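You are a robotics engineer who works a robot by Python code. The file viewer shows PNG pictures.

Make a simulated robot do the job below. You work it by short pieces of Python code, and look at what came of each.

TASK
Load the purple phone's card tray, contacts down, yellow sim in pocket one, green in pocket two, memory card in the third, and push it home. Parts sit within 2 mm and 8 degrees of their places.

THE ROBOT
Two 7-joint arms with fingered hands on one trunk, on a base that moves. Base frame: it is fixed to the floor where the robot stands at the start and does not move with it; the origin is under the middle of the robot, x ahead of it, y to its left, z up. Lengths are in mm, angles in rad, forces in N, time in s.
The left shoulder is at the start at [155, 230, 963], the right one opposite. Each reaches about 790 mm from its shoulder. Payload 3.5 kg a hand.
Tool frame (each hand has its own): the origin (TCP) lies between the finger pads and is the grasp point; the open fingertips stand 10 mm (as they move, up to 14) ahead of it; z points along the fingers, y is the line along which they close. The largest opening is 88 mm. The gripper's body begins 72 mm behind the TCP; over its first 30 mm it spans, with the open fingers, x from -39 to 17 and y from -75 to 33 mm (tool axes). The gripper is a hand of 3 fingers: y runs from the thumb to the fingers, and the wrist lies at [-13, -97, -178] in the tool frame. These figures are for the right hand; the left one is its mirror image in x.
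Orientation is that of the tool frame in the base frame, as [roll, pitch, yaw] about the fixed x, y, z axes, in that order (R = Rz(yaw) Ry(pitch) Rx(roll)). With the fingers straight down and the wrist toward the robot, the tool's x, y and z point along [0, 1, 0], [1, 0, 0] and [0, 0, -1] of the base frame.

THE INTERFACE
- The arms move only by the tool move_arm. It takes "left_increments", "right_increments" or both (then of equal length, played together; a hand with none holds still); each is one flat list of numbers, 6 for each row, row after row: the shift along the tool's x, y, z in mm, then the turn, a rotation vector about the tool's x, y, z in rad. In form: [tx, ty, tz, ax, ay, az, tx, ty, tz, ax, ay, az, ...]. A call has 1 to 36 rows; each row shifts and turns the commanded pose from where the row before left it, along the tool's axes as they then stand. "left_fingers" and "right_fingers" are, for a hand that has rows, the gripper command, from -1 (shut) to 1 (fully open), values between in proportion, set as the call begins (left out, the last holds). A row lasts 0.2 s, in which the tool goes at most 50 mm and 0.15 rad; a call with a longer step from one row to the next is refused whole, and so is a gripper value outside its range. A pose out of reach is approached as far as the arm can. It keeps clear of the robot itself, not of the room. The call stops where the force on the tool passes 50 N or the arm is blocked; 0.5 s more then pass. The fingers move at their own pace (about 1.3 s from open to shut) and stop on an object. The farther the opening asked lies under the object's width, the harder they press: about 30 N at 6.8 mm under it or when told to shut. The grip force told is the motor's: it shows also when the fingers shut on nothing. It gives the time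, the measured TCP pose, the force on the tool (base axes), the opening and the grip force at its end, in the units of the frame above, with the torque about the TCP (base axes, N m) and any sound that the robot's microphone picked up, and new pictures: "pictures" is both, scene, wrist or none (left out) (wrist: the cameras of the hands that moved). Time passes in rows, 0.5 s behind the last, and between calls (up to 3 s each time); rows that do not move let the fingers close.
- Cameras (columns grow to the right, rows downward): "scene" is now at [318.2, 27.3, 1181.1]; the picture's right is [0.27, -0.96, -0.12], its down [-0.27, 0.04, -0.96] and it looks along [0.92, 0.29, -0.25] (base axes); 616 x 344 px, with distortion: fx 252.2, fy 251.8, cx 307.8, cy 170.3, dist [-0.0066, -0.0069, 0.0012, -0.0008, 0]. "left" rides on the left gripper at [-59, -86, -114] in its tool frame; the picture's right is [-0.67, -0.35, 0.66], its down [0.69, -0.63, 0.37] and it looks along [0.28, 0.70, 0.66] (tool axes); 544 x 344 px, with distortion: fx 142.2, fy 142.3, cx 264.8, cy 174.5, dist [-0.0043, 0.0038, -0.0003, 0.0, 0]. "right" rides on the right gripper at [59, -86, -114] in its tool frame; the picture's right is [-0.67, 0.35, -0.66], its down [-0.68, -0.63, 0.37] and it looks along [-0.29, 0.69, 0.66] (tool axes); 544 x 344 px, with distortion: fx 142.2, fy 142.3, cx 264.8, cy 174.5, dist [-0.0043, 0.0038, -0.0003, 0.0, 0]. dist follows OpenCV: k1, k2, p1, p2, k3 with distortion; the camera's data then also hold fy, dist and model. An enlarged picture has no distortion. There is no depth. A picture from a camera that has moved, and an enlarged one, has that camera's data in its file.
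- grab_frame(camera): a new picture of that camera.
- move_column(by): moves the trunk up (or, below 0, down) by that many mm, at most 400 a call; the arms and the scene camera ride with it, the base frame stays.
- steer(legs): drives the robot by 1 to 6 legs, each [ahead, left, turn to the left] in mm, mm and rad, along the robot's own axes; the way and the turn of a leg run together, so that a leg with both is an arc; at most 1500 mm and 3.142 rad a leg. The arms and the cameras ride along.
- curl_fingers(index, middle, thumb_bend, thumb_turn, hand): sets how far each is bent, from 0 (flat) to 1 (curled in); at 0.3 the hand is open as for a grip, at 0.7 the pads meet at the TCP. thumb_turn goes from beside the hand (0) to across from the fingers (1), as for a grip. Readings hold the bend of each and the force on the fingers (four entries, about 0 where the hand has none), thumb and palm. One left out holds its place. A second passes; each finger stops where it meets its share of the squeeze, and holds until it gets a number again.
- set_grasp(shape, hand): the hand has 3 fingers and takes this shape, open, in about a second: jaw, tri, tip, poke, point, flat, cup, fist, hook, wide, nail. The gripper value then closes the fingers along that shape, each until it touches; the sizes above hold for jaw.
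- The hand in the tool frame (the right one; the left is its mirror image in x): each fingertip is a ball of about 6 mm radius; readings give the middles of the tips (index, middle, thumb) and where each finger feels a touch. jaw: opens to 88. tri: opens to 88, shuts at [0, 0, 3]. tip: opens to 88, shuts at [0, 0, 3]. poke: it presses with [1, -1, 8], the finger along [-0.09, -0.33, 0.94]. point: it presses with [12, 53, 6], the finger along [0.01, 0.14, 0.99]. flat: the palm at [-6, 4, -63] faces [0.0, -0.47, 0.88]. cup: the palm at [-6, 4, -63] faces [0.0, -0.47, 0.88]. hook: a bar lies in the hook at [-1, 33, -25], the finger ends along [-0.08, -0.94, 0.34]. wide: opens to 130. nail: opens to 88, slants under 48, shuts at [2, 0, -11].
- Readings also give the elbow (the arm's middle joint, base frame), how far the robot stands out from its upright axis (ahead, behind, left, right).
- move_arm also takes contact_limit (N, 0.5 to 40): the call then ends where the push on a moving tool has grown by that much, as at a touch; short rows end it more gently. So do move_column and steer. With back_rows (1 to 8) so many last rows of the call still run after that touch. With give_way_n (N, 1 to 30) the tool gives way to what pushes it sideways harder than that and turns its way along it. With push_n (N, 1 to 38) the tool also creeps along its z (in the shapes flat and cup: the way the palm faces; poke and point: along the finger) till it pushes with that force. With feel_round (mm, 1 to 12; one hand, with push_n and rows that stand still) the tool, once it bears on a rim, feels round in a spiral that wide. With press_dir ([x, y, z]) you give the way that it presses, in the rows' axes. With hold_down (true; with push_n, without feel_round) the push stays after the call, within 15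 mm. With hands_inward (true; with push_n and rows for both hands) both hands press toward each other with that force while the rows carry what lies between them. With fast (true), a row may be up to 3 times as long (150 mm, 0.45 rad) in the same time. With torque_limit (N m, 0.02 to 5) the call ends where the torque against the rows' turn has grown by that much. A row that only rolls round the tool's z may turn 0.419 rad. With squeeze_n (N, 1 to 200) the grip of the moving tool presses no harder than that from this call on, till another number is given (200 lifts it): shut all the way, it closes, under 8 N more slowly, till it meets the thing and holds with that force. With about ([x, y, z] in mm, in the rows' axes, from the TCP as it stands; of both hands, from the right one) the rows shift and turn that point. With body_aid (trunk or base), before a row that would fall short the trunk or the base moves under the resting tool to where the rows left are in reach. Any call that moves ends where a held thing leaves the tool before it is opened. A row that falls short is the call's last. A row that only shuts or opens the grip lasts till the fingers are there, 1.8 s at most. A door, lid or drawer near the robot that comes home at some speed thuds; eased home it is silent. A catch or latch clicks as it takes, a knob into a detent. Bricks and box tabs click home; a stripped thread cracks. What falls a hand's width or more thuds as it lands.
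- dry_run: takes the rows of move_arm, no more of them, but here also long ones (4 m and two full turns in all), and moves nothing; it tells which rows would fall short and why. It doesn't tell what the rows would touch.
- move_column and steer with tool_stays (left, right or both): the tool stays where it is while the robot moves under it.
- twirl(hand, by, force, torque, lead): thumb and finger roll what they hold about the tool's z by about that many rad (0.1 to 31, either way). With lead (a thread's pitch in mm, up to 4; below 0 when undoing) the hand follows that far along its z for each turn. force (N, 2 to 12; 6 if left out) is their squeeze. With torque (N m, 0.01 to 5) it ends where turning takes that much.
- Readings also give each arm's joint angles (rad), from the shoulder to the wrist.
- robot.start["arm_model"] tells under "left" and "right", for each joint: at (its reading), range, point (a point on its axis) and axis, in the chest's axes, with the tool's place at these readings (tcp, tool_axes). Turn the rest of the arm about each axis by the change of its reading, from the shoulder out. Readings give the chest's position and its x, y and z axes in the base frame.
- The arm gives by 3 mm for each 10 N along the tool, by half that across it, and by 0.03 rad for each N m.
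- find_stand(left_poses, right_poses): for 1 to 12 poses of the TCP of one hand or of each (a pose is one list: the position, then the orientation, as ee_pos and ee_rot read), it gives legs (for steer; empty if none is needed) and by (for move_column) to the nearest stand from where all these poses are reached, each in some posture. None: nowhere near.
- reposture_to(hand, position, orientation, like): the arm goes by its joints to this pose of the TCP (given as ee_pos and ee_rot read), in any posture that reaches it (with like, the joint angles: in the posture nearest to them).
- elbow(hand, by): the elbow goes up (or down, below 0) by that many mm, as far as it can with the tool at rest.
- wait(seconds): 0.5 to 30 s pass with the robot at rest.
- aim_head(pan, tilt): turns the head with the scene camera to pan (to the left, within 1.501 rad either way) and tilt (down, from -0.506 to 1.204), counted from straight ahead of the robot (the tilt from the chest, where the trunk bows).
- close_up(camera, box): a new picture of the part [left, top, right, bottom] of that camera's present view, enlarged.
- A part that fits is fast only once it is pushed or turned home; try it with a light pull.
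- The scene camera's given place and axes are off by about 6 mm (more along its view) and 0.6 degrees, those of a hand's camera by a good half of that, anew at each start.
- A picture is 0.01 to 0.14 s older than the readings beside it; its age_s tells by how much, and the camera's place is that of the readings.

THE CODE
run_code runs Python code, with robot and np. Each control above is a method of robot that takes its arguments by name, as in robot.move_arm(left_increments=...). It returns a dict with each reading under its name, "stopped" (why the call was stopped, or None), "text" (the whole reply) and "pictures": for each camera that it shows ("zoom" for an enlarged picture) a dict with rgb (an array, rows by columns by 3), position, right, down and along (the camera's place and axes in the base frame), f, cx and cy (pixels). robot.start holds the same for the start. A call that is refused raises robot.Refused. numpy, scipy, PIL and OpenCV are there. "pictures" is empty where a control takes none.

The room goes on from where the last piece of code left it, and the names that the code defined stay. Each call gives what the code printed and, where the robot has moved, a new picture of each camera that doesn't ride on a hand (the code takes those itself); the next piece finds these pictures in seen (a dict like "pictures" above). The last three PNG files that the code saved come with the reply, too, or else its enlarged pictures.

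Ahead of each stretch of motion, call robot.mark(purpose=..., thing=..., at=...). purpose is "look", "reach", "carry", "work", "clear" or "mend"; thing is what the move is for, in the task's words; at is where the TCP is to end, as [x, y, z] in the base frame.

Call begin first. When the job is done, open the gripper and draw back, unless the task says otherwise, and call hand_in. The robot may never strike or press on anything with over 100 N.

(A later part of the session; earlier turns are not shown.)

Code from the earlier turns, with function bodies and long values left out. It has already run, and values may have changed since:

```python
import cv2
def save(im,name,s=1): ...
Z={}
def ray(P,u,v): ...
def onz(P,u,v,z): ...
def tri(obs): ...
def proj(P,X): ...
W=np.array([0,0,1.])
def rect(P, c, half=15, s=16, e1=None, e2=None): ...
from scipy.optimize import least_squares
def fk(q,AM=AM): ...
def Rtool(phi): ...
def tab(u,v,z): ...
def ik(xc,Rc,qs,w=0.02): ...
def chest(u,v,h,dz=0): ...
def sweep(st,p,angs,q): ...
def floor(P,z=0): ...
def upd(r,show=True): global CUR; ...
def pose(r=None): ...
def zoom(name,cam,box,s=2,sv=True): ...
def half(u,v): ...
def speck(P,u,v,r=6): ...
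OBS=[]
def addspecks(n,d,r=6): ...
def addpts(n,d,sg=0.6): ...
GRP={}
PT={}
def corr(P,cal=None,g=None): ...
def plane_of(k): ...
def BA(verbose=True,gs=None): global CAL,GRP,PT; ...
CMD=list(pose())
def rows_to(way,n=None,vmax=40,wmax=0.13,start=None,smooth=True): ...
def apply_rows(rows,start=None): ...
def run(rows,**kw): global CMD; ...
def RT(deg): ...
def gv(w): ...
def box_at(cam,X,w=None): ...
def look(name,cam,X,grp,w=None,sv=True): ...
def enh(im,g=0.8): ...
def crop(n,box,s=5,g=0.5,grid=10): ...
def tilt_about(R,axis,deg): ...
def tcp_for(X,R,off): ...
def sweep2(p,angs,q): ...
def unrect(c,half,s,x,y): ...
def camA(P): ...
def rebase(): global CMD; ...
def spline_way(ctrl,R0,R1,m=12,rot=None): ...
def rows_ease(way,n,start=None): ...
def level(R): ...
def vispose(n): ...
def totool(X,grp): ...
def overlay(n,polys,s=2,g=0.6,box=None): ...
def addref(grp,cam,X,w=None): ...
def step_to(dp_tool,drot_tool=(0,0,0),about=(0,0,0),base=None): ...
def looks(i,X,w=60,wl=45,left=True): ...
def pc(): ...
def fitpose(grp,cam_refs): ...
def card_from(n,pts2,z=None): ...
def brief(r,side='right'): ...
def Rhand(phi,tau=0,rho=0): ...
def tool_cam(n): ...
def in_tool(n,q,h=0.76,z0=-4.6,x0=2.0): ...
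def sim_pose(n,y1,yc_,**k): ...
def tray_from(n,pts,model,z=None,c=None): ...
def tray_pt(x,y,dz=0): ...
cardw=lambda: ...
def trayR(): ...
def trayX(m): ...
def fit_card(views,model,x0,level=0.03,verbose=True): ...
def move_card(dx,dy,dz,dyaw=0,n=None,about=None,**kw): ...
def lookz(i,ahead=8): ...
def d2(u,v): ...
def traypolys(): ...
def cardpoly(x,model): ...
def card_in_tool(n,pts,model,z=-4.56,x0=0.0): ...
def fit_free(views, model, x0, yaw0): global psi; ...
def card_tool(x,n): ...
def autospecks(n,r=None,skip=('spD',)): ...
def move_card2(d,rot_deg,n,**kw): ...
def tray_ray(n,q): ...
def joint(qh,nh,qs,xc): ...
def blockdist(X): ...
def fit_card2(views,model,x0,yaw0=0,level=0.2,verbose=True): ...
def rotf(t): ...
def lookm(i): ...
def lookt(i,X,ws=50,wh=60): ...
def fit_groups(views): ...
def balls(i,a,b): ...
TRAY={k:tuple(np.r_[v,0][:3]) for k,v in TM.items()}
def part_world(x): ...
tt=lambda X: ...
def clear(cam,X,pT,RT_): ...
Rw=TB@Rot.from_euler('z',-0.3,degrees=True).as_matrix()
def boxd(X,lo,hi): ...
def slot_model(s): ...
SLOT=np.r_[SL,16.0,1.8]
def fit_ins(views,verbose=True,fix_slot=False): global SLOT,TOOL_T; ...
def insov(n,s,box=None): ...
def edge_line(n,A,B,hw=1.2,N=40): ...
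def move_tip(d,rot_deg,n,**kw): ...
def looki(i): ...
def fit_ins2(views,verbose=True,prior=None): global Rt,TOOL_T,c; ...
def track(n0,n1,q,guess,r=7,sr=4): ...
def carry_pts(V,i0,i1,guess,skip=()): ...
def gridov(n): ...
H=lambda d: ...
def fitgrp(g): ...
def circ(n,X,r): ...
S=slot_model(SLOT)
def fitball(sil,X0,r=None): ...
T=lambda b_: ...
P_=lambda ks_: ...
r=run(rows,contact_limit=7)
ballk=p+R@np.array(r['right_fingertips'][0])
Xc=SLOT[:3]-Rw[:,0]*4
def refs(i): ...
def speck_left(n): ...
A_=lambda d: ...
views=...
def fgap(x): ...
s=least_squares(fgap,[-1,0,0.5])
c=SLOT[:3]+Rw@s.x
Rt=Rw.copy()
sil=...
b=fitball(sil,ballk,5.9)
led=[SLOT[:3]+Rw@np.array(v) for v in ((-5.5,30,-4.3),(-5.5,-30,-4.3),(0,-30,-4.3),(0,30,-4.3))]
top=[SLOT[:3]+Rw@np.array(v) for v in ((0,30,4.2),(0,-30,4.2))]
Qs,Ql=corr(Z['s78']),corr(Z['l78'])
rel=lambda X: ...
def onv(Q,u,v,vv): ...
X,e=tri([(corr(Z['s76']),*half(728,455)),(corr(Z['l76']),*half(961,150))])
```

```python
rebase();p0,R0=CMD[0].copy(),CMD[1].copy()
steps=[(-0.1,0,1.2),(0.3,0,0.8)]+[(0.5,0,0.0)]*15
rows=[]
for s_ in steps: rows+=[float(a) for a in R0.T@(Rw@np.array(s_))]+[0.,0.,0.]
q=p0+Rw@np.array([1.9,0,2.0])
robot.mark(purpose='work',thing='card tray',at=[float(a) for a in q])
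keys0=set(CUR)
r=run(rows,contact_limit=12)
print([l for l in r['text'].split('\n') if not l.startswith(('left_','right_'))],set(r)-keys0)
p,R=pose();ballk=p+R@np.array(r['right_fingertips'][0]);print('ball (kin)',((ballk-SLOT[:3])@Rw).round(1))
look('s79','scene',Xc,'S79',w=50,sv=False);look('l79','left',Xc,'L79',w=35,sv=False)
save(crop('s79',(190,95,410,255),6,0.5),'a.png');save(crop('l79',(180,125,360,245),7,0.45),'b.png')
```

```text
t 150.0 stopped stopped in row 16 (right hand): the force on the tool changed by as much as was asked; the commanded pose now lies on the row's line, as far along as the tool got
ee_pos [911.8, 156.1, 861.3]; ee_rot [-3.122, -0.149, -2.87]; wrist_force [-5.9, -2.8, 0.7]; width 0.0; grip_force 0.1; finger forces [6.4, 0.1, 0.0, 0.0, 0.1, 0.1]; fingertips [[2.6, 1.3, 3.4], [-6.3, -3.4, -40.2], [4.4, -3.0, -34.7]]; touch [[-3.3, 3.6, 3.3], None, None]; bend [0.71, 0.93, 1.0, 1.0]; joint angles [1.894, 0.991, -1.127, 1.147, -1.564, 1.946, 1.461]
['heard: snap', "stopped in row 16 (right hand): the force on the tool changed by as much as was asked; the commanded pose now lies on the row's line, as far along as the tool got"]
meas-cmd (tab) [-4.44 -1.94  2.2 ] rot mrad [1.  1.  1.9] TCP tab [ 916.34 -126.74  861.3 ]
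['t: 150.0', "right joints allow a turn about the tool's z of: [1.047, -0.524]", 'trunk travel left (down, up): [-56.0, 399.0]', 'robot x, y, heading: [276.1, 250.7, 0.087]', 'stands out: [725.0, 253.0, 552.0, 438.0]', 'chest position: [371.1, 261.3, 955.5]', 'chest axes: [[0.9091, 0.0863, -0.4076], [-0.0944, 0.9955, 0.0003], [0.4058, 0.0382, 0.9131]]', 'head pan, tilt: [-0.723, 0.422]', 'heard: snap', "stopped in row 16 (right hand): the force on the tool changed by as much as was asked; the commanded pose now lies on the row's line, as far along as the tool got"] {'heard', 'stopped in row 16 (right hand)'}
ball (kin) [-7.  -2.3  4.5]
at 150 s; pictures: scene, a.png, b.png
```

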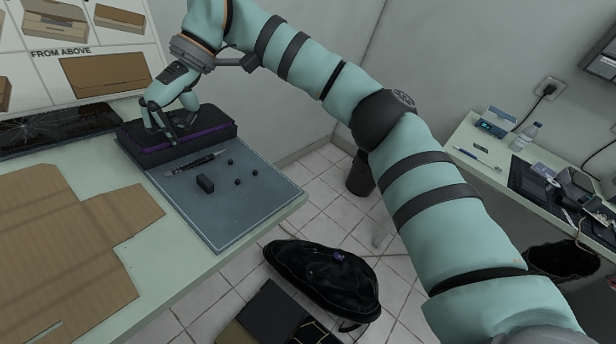

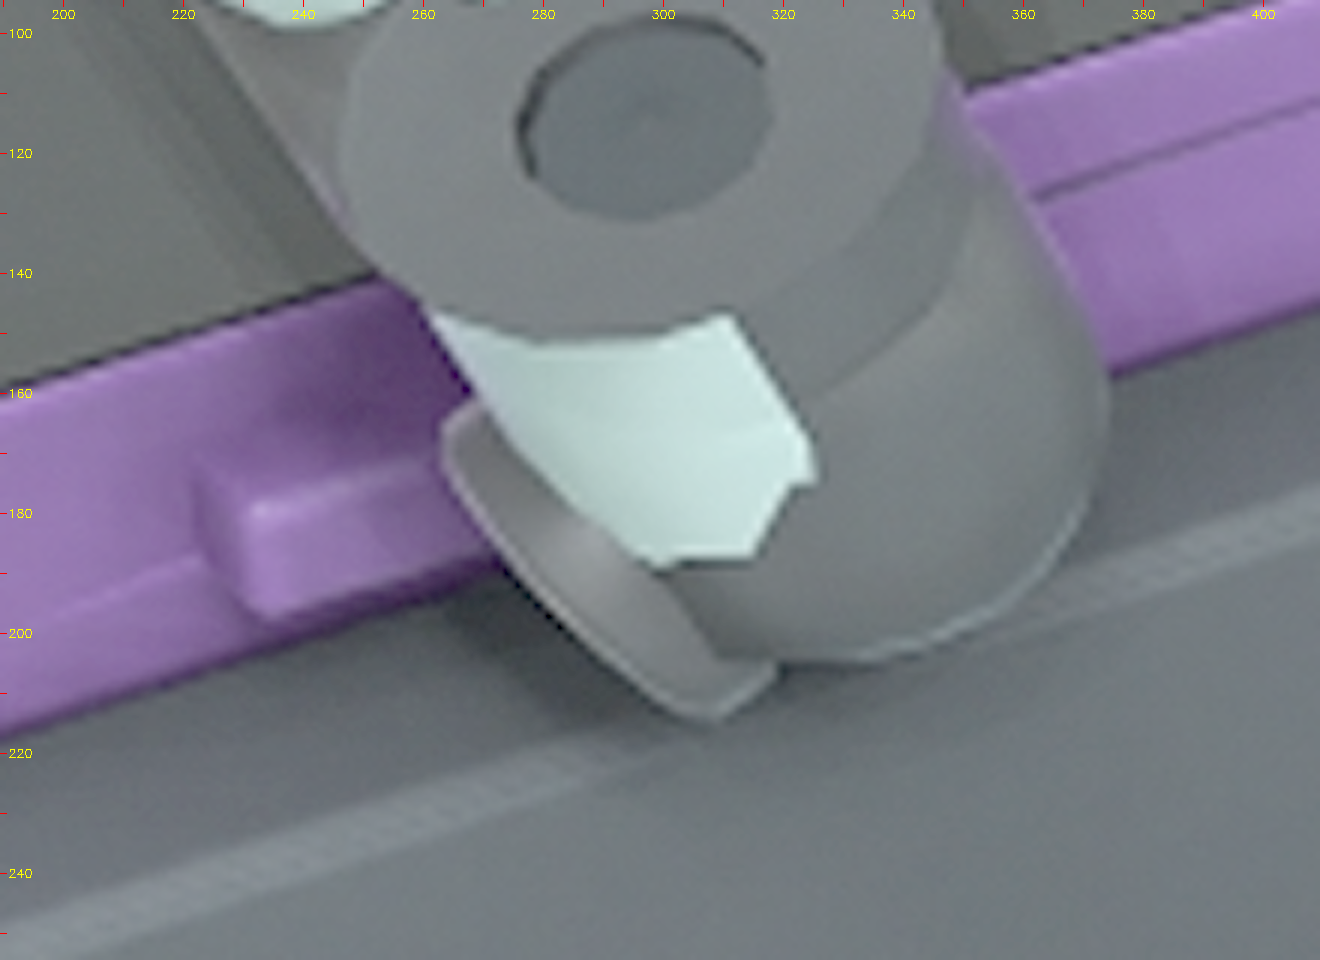

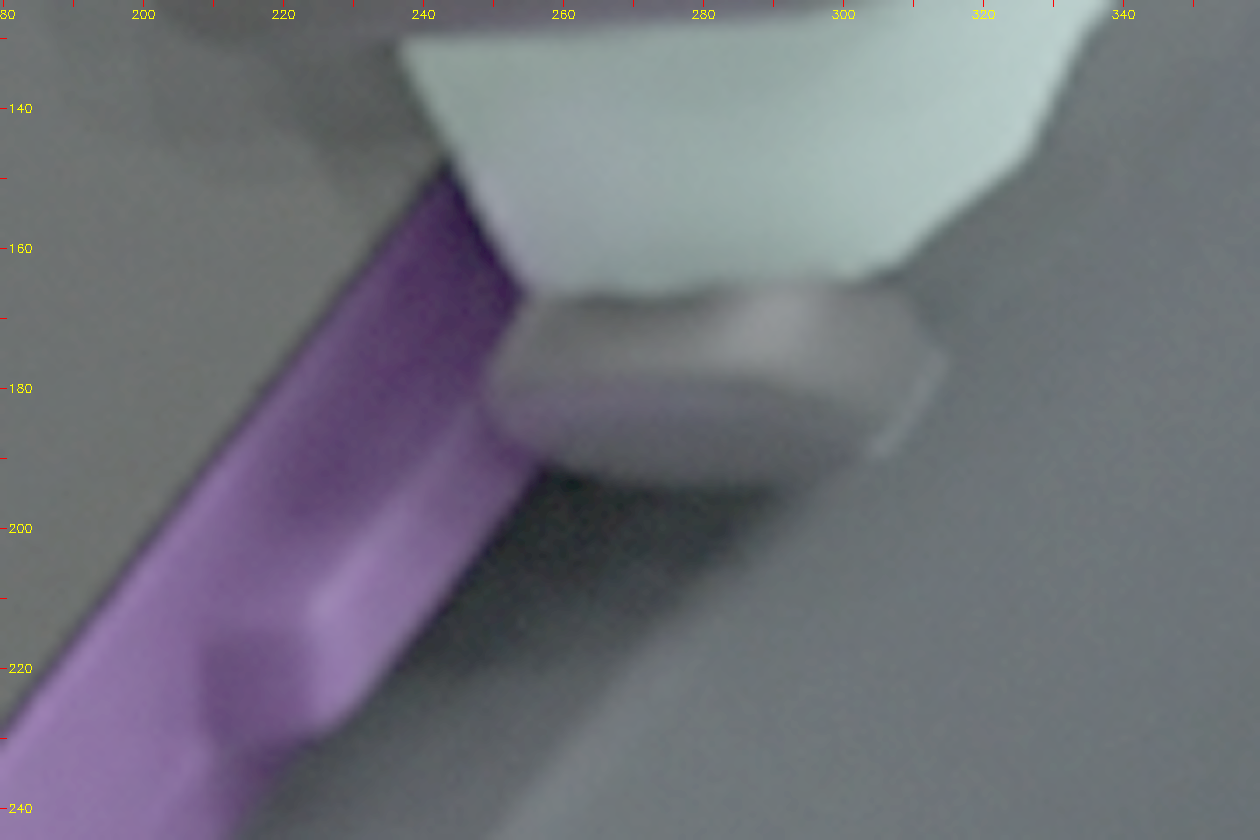

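```python
rebase();p0,R0=CMD[0].copy(),CMD[1].copy()
pt=p0-Rw[:,0]*55+W*75
way=spline_way([p0,p0-Rw[:,0]*28,p0-Rw[:,0]*45+W*25,pt],R0,R0,m=12)
rows=rows_ease(way,8)
d=robot.dry_run(right_increments=rows);print(d['text'][:200])
robot.mark(purpose='clear',thing='card tray',at=[float(a) for a in pt])
r=run(rows,right_fingers=1.0)
print(r.get('heard'),r['right_shape'],r['right_width'],r['right_fingertips'])
look('s80','scene',Xc,'S80',w=42,sv=False);look('l80','left',Xc,'L80',w=28,sv=False);look('h80','right',Xc,'R80',w=40,sv=False)
for n,f in (('s80','a.png'),('l80','b.png'),('h80','c.png')):
    save(enh(cv2.resize(Z[n]['rgb'],None,fx=2,fy=2,interpolation=cv2.INTER_CUBIC),0.55),f)
```

```text
rows 8 max step 19.0 0.0
every row is in reach
right fingertips at the last pose, as now bent (base frame): [[856.0, 142.0, 932.0], [872.0, 143.0, 973.0], [860.0, 140.0, 970.0]]
t 152.2 stopped None
ee_pos [860.5, 140.6, 935.3]; ee_rot [-3.122, -0.146, -2.873]; wrist_force [-0.2, -0.2, -0.3]; width 0.0; grip_force 0.0; finger forces [0.1, 0.0, 0.0, 0.0, 0.0, 0.0]; fingertips [[1.8, -0.9, 2.6], [-6.3, -3.4, -40.2], [4.4, -3.0, -34.7]]; bend [0.71, 0.93, 1.0, 1.0]; joint angles [1.965, 1.15, -1.051, 1.374, -1.52, 2.018, 1.607]
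meas-cmd (tab) [ 1.41  0.44 -1.  ] rot mrad [-0.1 -3.  -3. ] TCP tab [ 862.76 -126.02  935.3 ]
None poke 0.0 [[1.8, -0.9, 2.6], [-6.3, -3.4, -40.2], [4.4, -3.0, -34.7]]
at 152 s; pictures: scene, a.png, b.png, c.png
```

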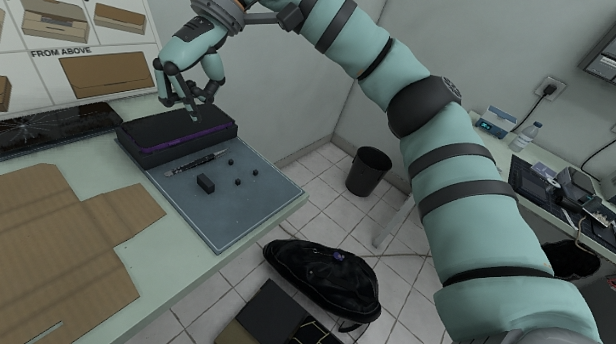

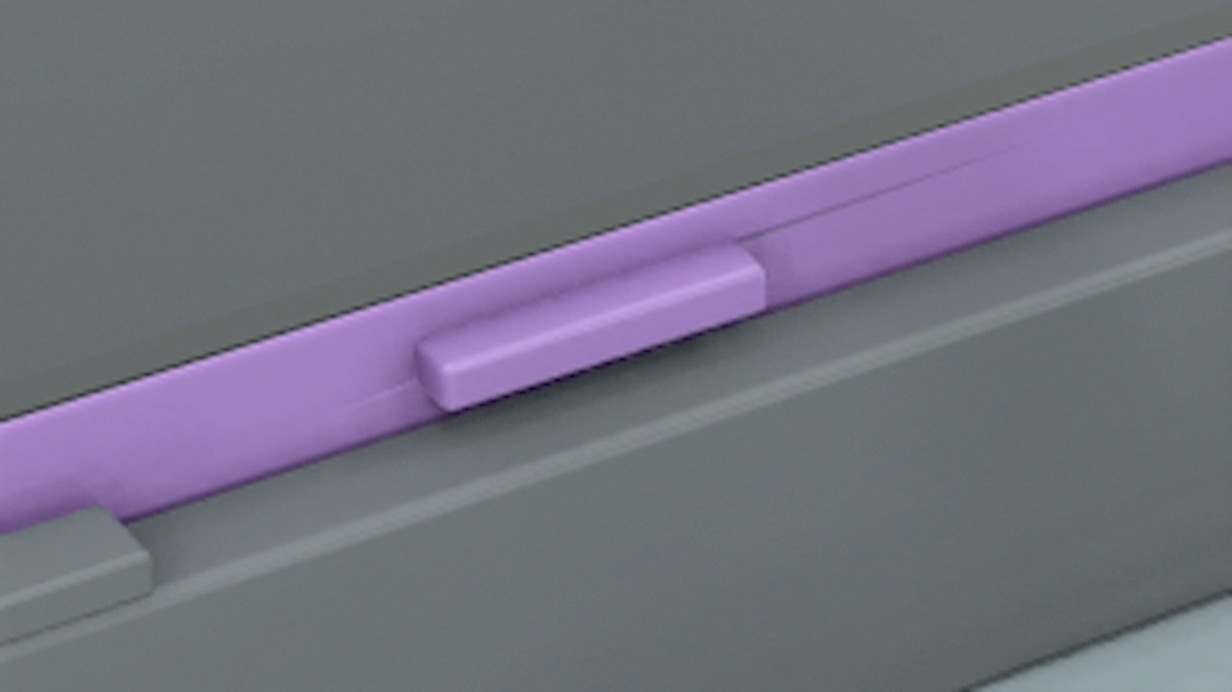

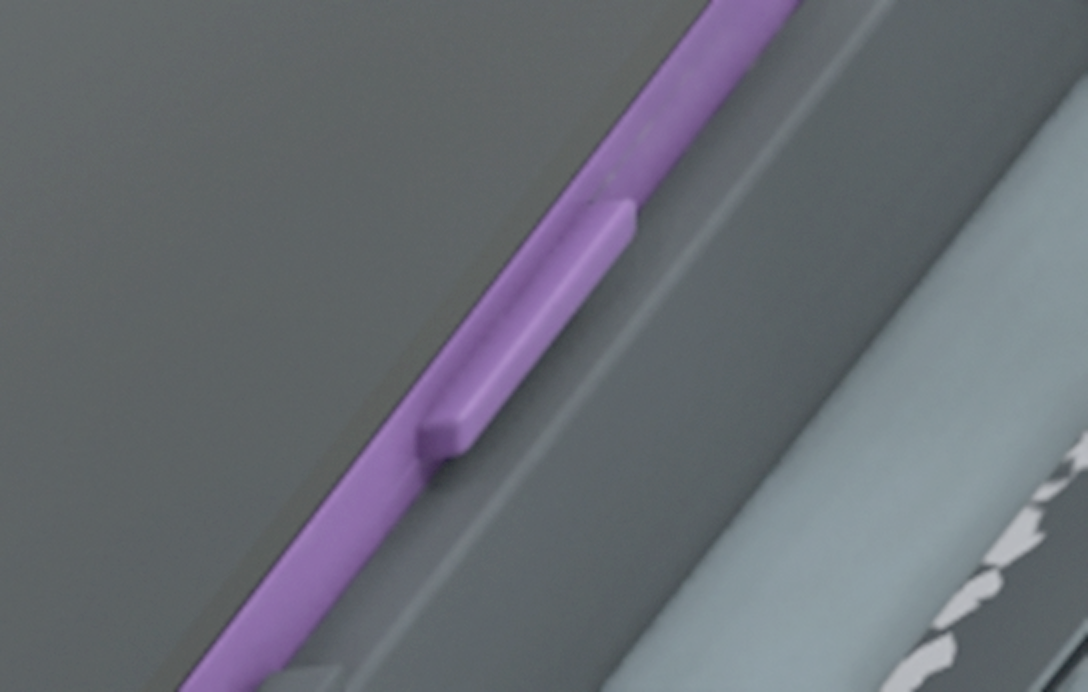

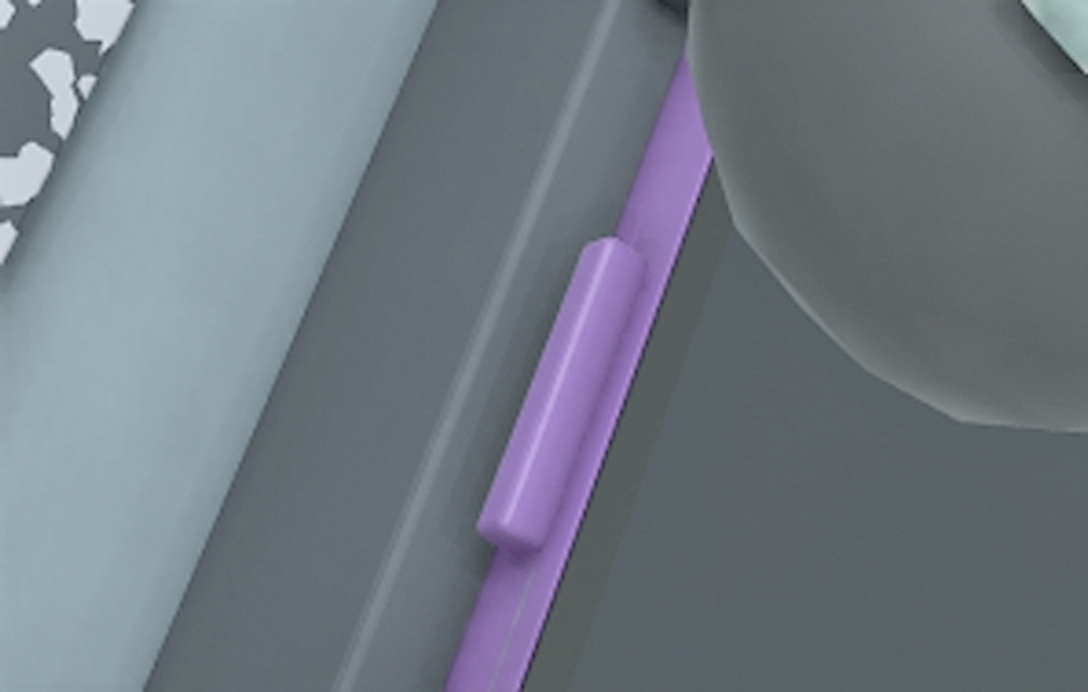

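```python
for i in (80,):
    for k in ('spA','spC'): addref(f'S{i}','scene',PT[k],w=50);n_=addref(f'L{i}','left',PT[k],w=50)
    speck_left(n_);fitgrp(f'S{i}');fitgrp(f'L{i}')
views={'s80':({},H({'cNL':(445,368),'cbNL':(448,415),'cNR':(765,264),'cbNR':(767,307)})),'l80':({},H({'cNL':(467,418),'cbNL':(466,459),'cNR':(640,197)}))}
s=least_squares(fgap,[0,0,0.5]);print('now: tray origin vs slot',s.x.round(2),'cap face',round(s.x[0]-3.7,2),s.fun.round(1))
c=SLOT[:3]+Rw@s.x
GRP['S79']=GRP['S78'];GRP['L79']=GRP['L78']
views={'s79':({},A_({'cNL':(232.5,179.5),'cbNL':(233.5,199.5)})),'l79':({},A_({'cNL':(227,211.5),'cbNL':(226.5,231)}))}
s2=least_squares(fgap,[0,0,0.5]);print('pressed: tray origin',s2.x.round(2),'cap face',round(s2.x[0]-3.7,2),s2.fun.round(1))
save(overlay('s80',[(P_(['cNL','cFL','cFR','cNR']),(255,255,0)),(P_(['cNL','cbNL','cbNR','cNR']),(255,255,0)),([S[k] for k in ('TL','TR','BR','BL')],(0,255,255))],5,0.5,box=(170,95,420,235)),'a.png')
look('s80w','scene',SLOT[:3]-Rw[:,0]*35-W*25-Rw[:,1]*25,'S80',w=150,sv=False)
save(enh(cv2.resize(Z['s80w']['rgb'],None,fx=2,fy=2,interpolation=cv2.INTER_CUBIC),0.6),'b.png')
print([k for k in Z if 'wall' in k or 'slot' in k or 'sl' in k[:3]])
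save(enh(cv2.resize(Z['s58wall']['rgb'],None,fx=2,fy=2,interpolation=cv2.INTER_CUBIC),0.55),'c.png')
```

```text
ref356 [('spA', 0.2, 0.2)]
ref357 [('spA', 0.4, 1.3), ('spB', -0.3, 1.6)]
ref358 [('spC', 0.4, 1.1), ('spE', 0.7, 1.1)]
ref359 [('spC', 0.5, 2.2)]
S80 [ 0.3576 -0.1047 -0.3491 -0.0003 -0.0001  0.0001] [ 0.1  0.  -0.   0.1 -0.1 -0.1]
L80 [-0.0615  0.2216  0.3653 -0.0002 -0.0003  0.0001] [-0.2 -0.   0.1  0. ]
now: tray origin vs slot [0.84 0.07 0.88] cap face -2.86 [-1.3  0.1 -0.1 -0.4  0.7  0.2  1.5  1.3 -0.8  0.5  0.  -0.2 -0.6 -1.   0.2  1.3]
pressed: tray origin [ 2.47 -0.14 -0.75] cap face -1.23 [-2.   5.2 -0.7  4.4 -3.1 -5.6 -2.2 -5.7 -0.5 -4.2]
['s58wall']
at 152 s; pictures: a.png, b.png, c.png
```

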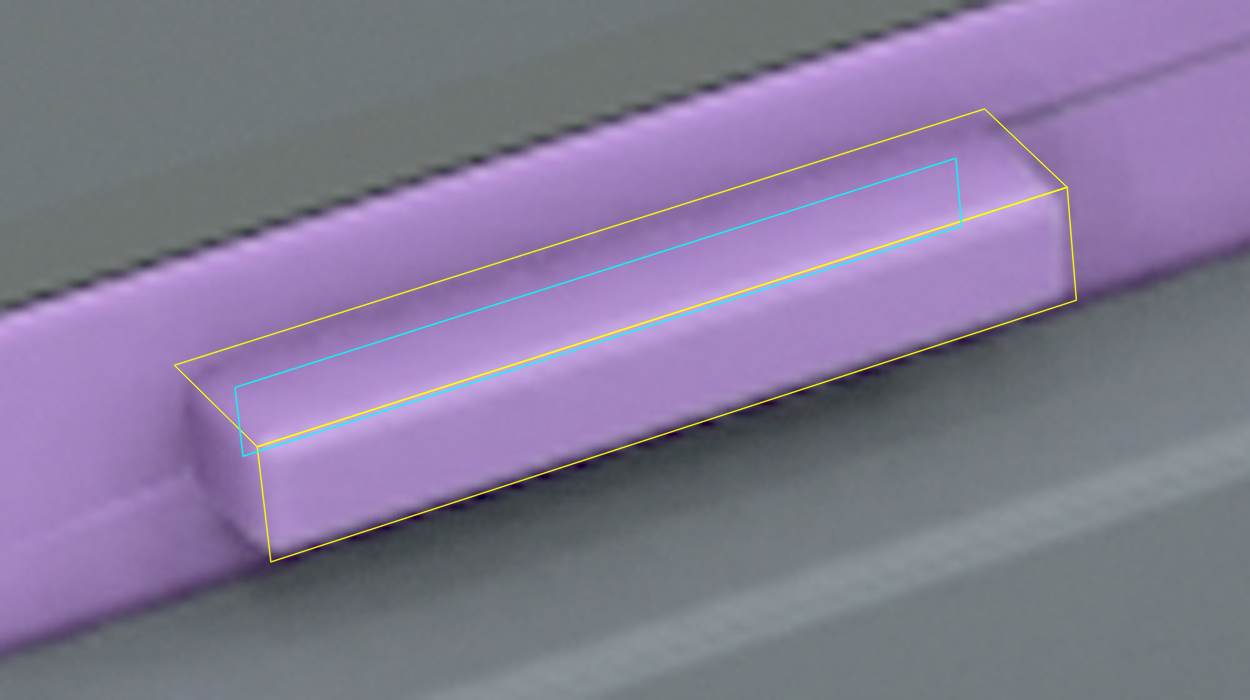

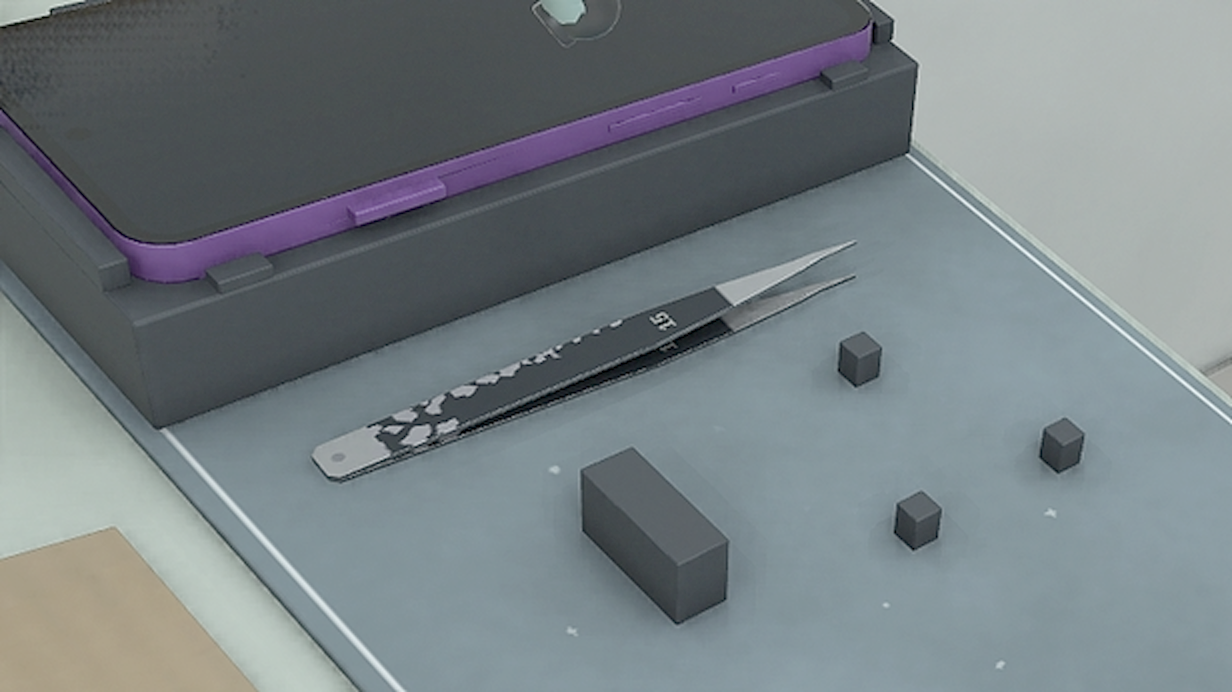

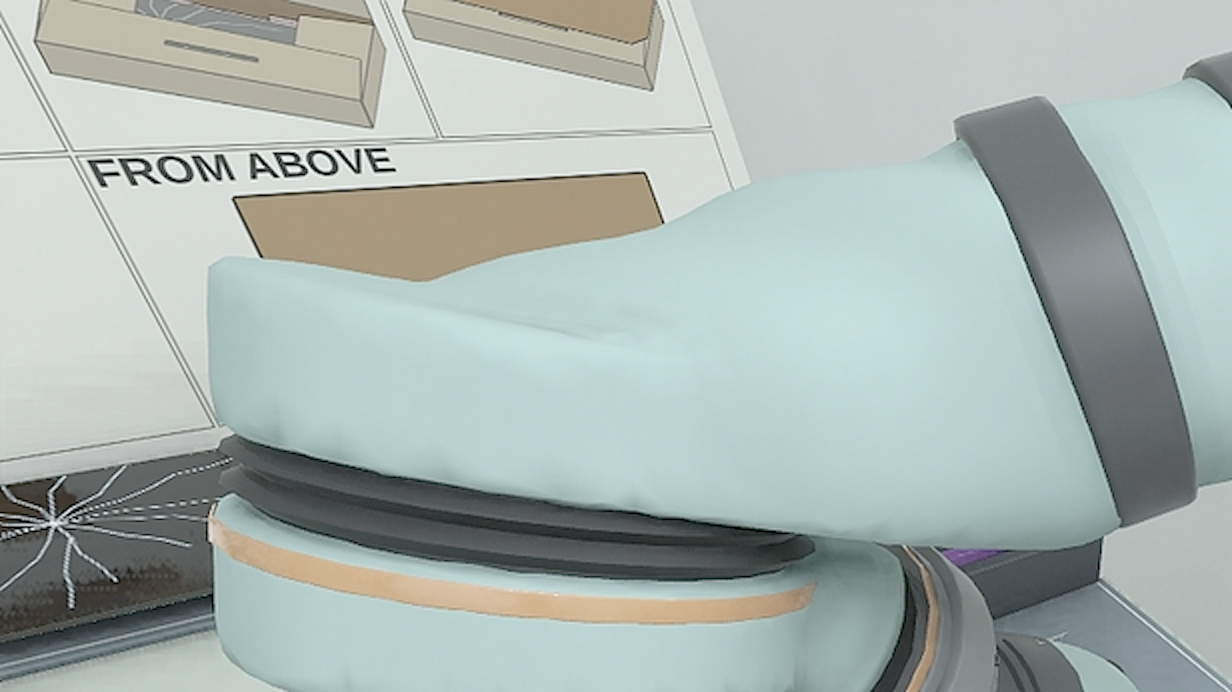

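```python
p,R=pose()
robot.mark(purpose='clear',thing='card tray',at=[float(a) for a in p])
r=robot.set_grasp(shape='jaw',hand='right');upd(r);rebase()
print(r['right_width'],r['right_shape'],r['right_finger forces'],r['right_fingertips'],r.get('heard'))
look('s81','scene',Xc,'S81',w=60,sv=False)
save(enh(cv2.resize(Z['s81']['rgb'],None,fx=2,fy=2,interpolation=cv2.INTER_CUBIC),0.55),'a.png')
```

```text
t 153.1 stopped None
ee_pos [860.6, 140.7, 935.1]; ee_rot [-3.122, -0.146, -2.873]; wrist_force [-0.3, 0.4, -0.8]; width 82.0; grip_force 0.0; finger forces [0.0, 0.0, 0.0, 0.0, 0.1, 0.0]; fingertips [[2.9, 46.6, 3.2], [-8.6, 46.1, 4.5], [1.2, -46.3, 1.6]]; bend [0.33, 0.34, 0.33, 1.0]; joint angles [1.965, 1.148, -1.051, 1.374, -1.52, 2.018, 1.607]
82.0 jaw [0.0, 0.0, 0.0, 0.0, 0.1, 0.0] [[2.9, 46.6, 3.2], [-8.6, 46.1, 4.5], [1.2, -46.3, 1.6]] None
at 153 s; pictures: scene, a.png
```

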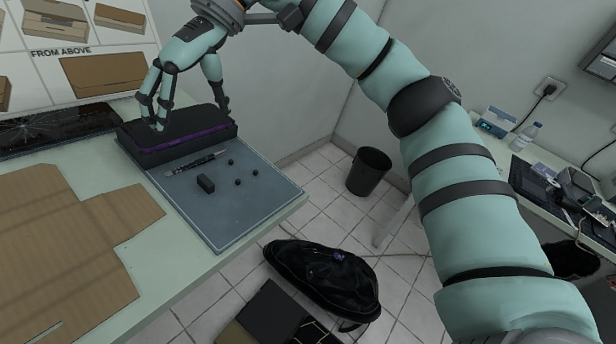

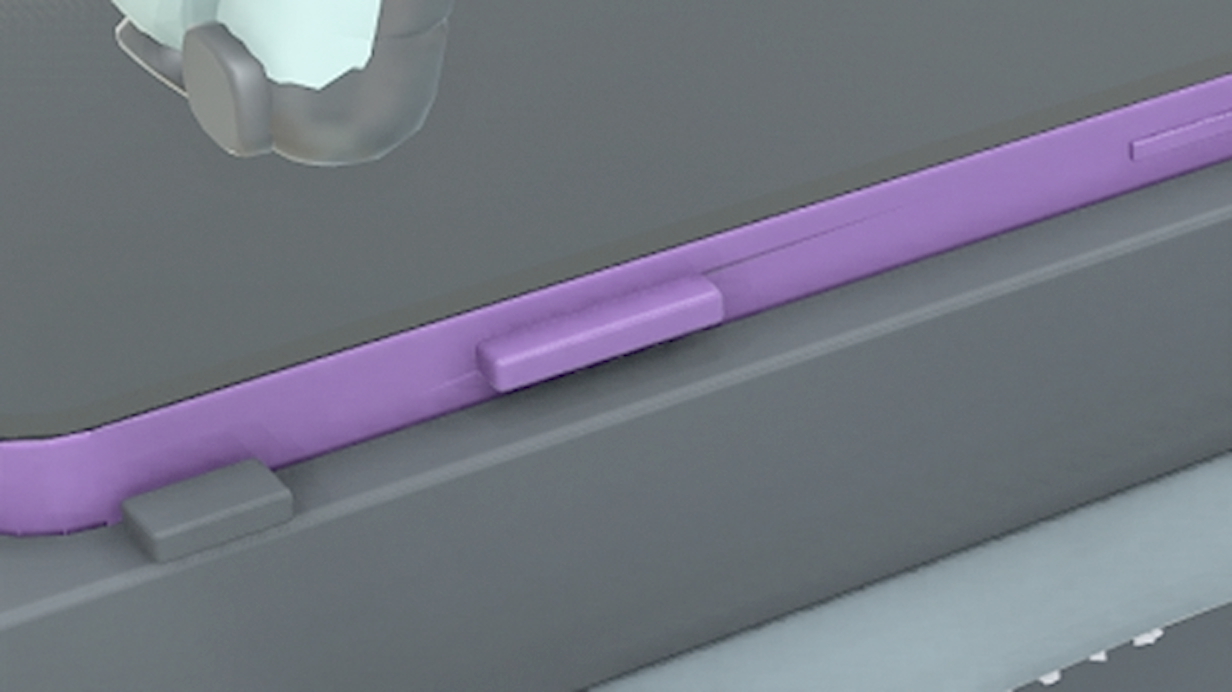

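Request:
hand_in()

```text
Handed in.
```

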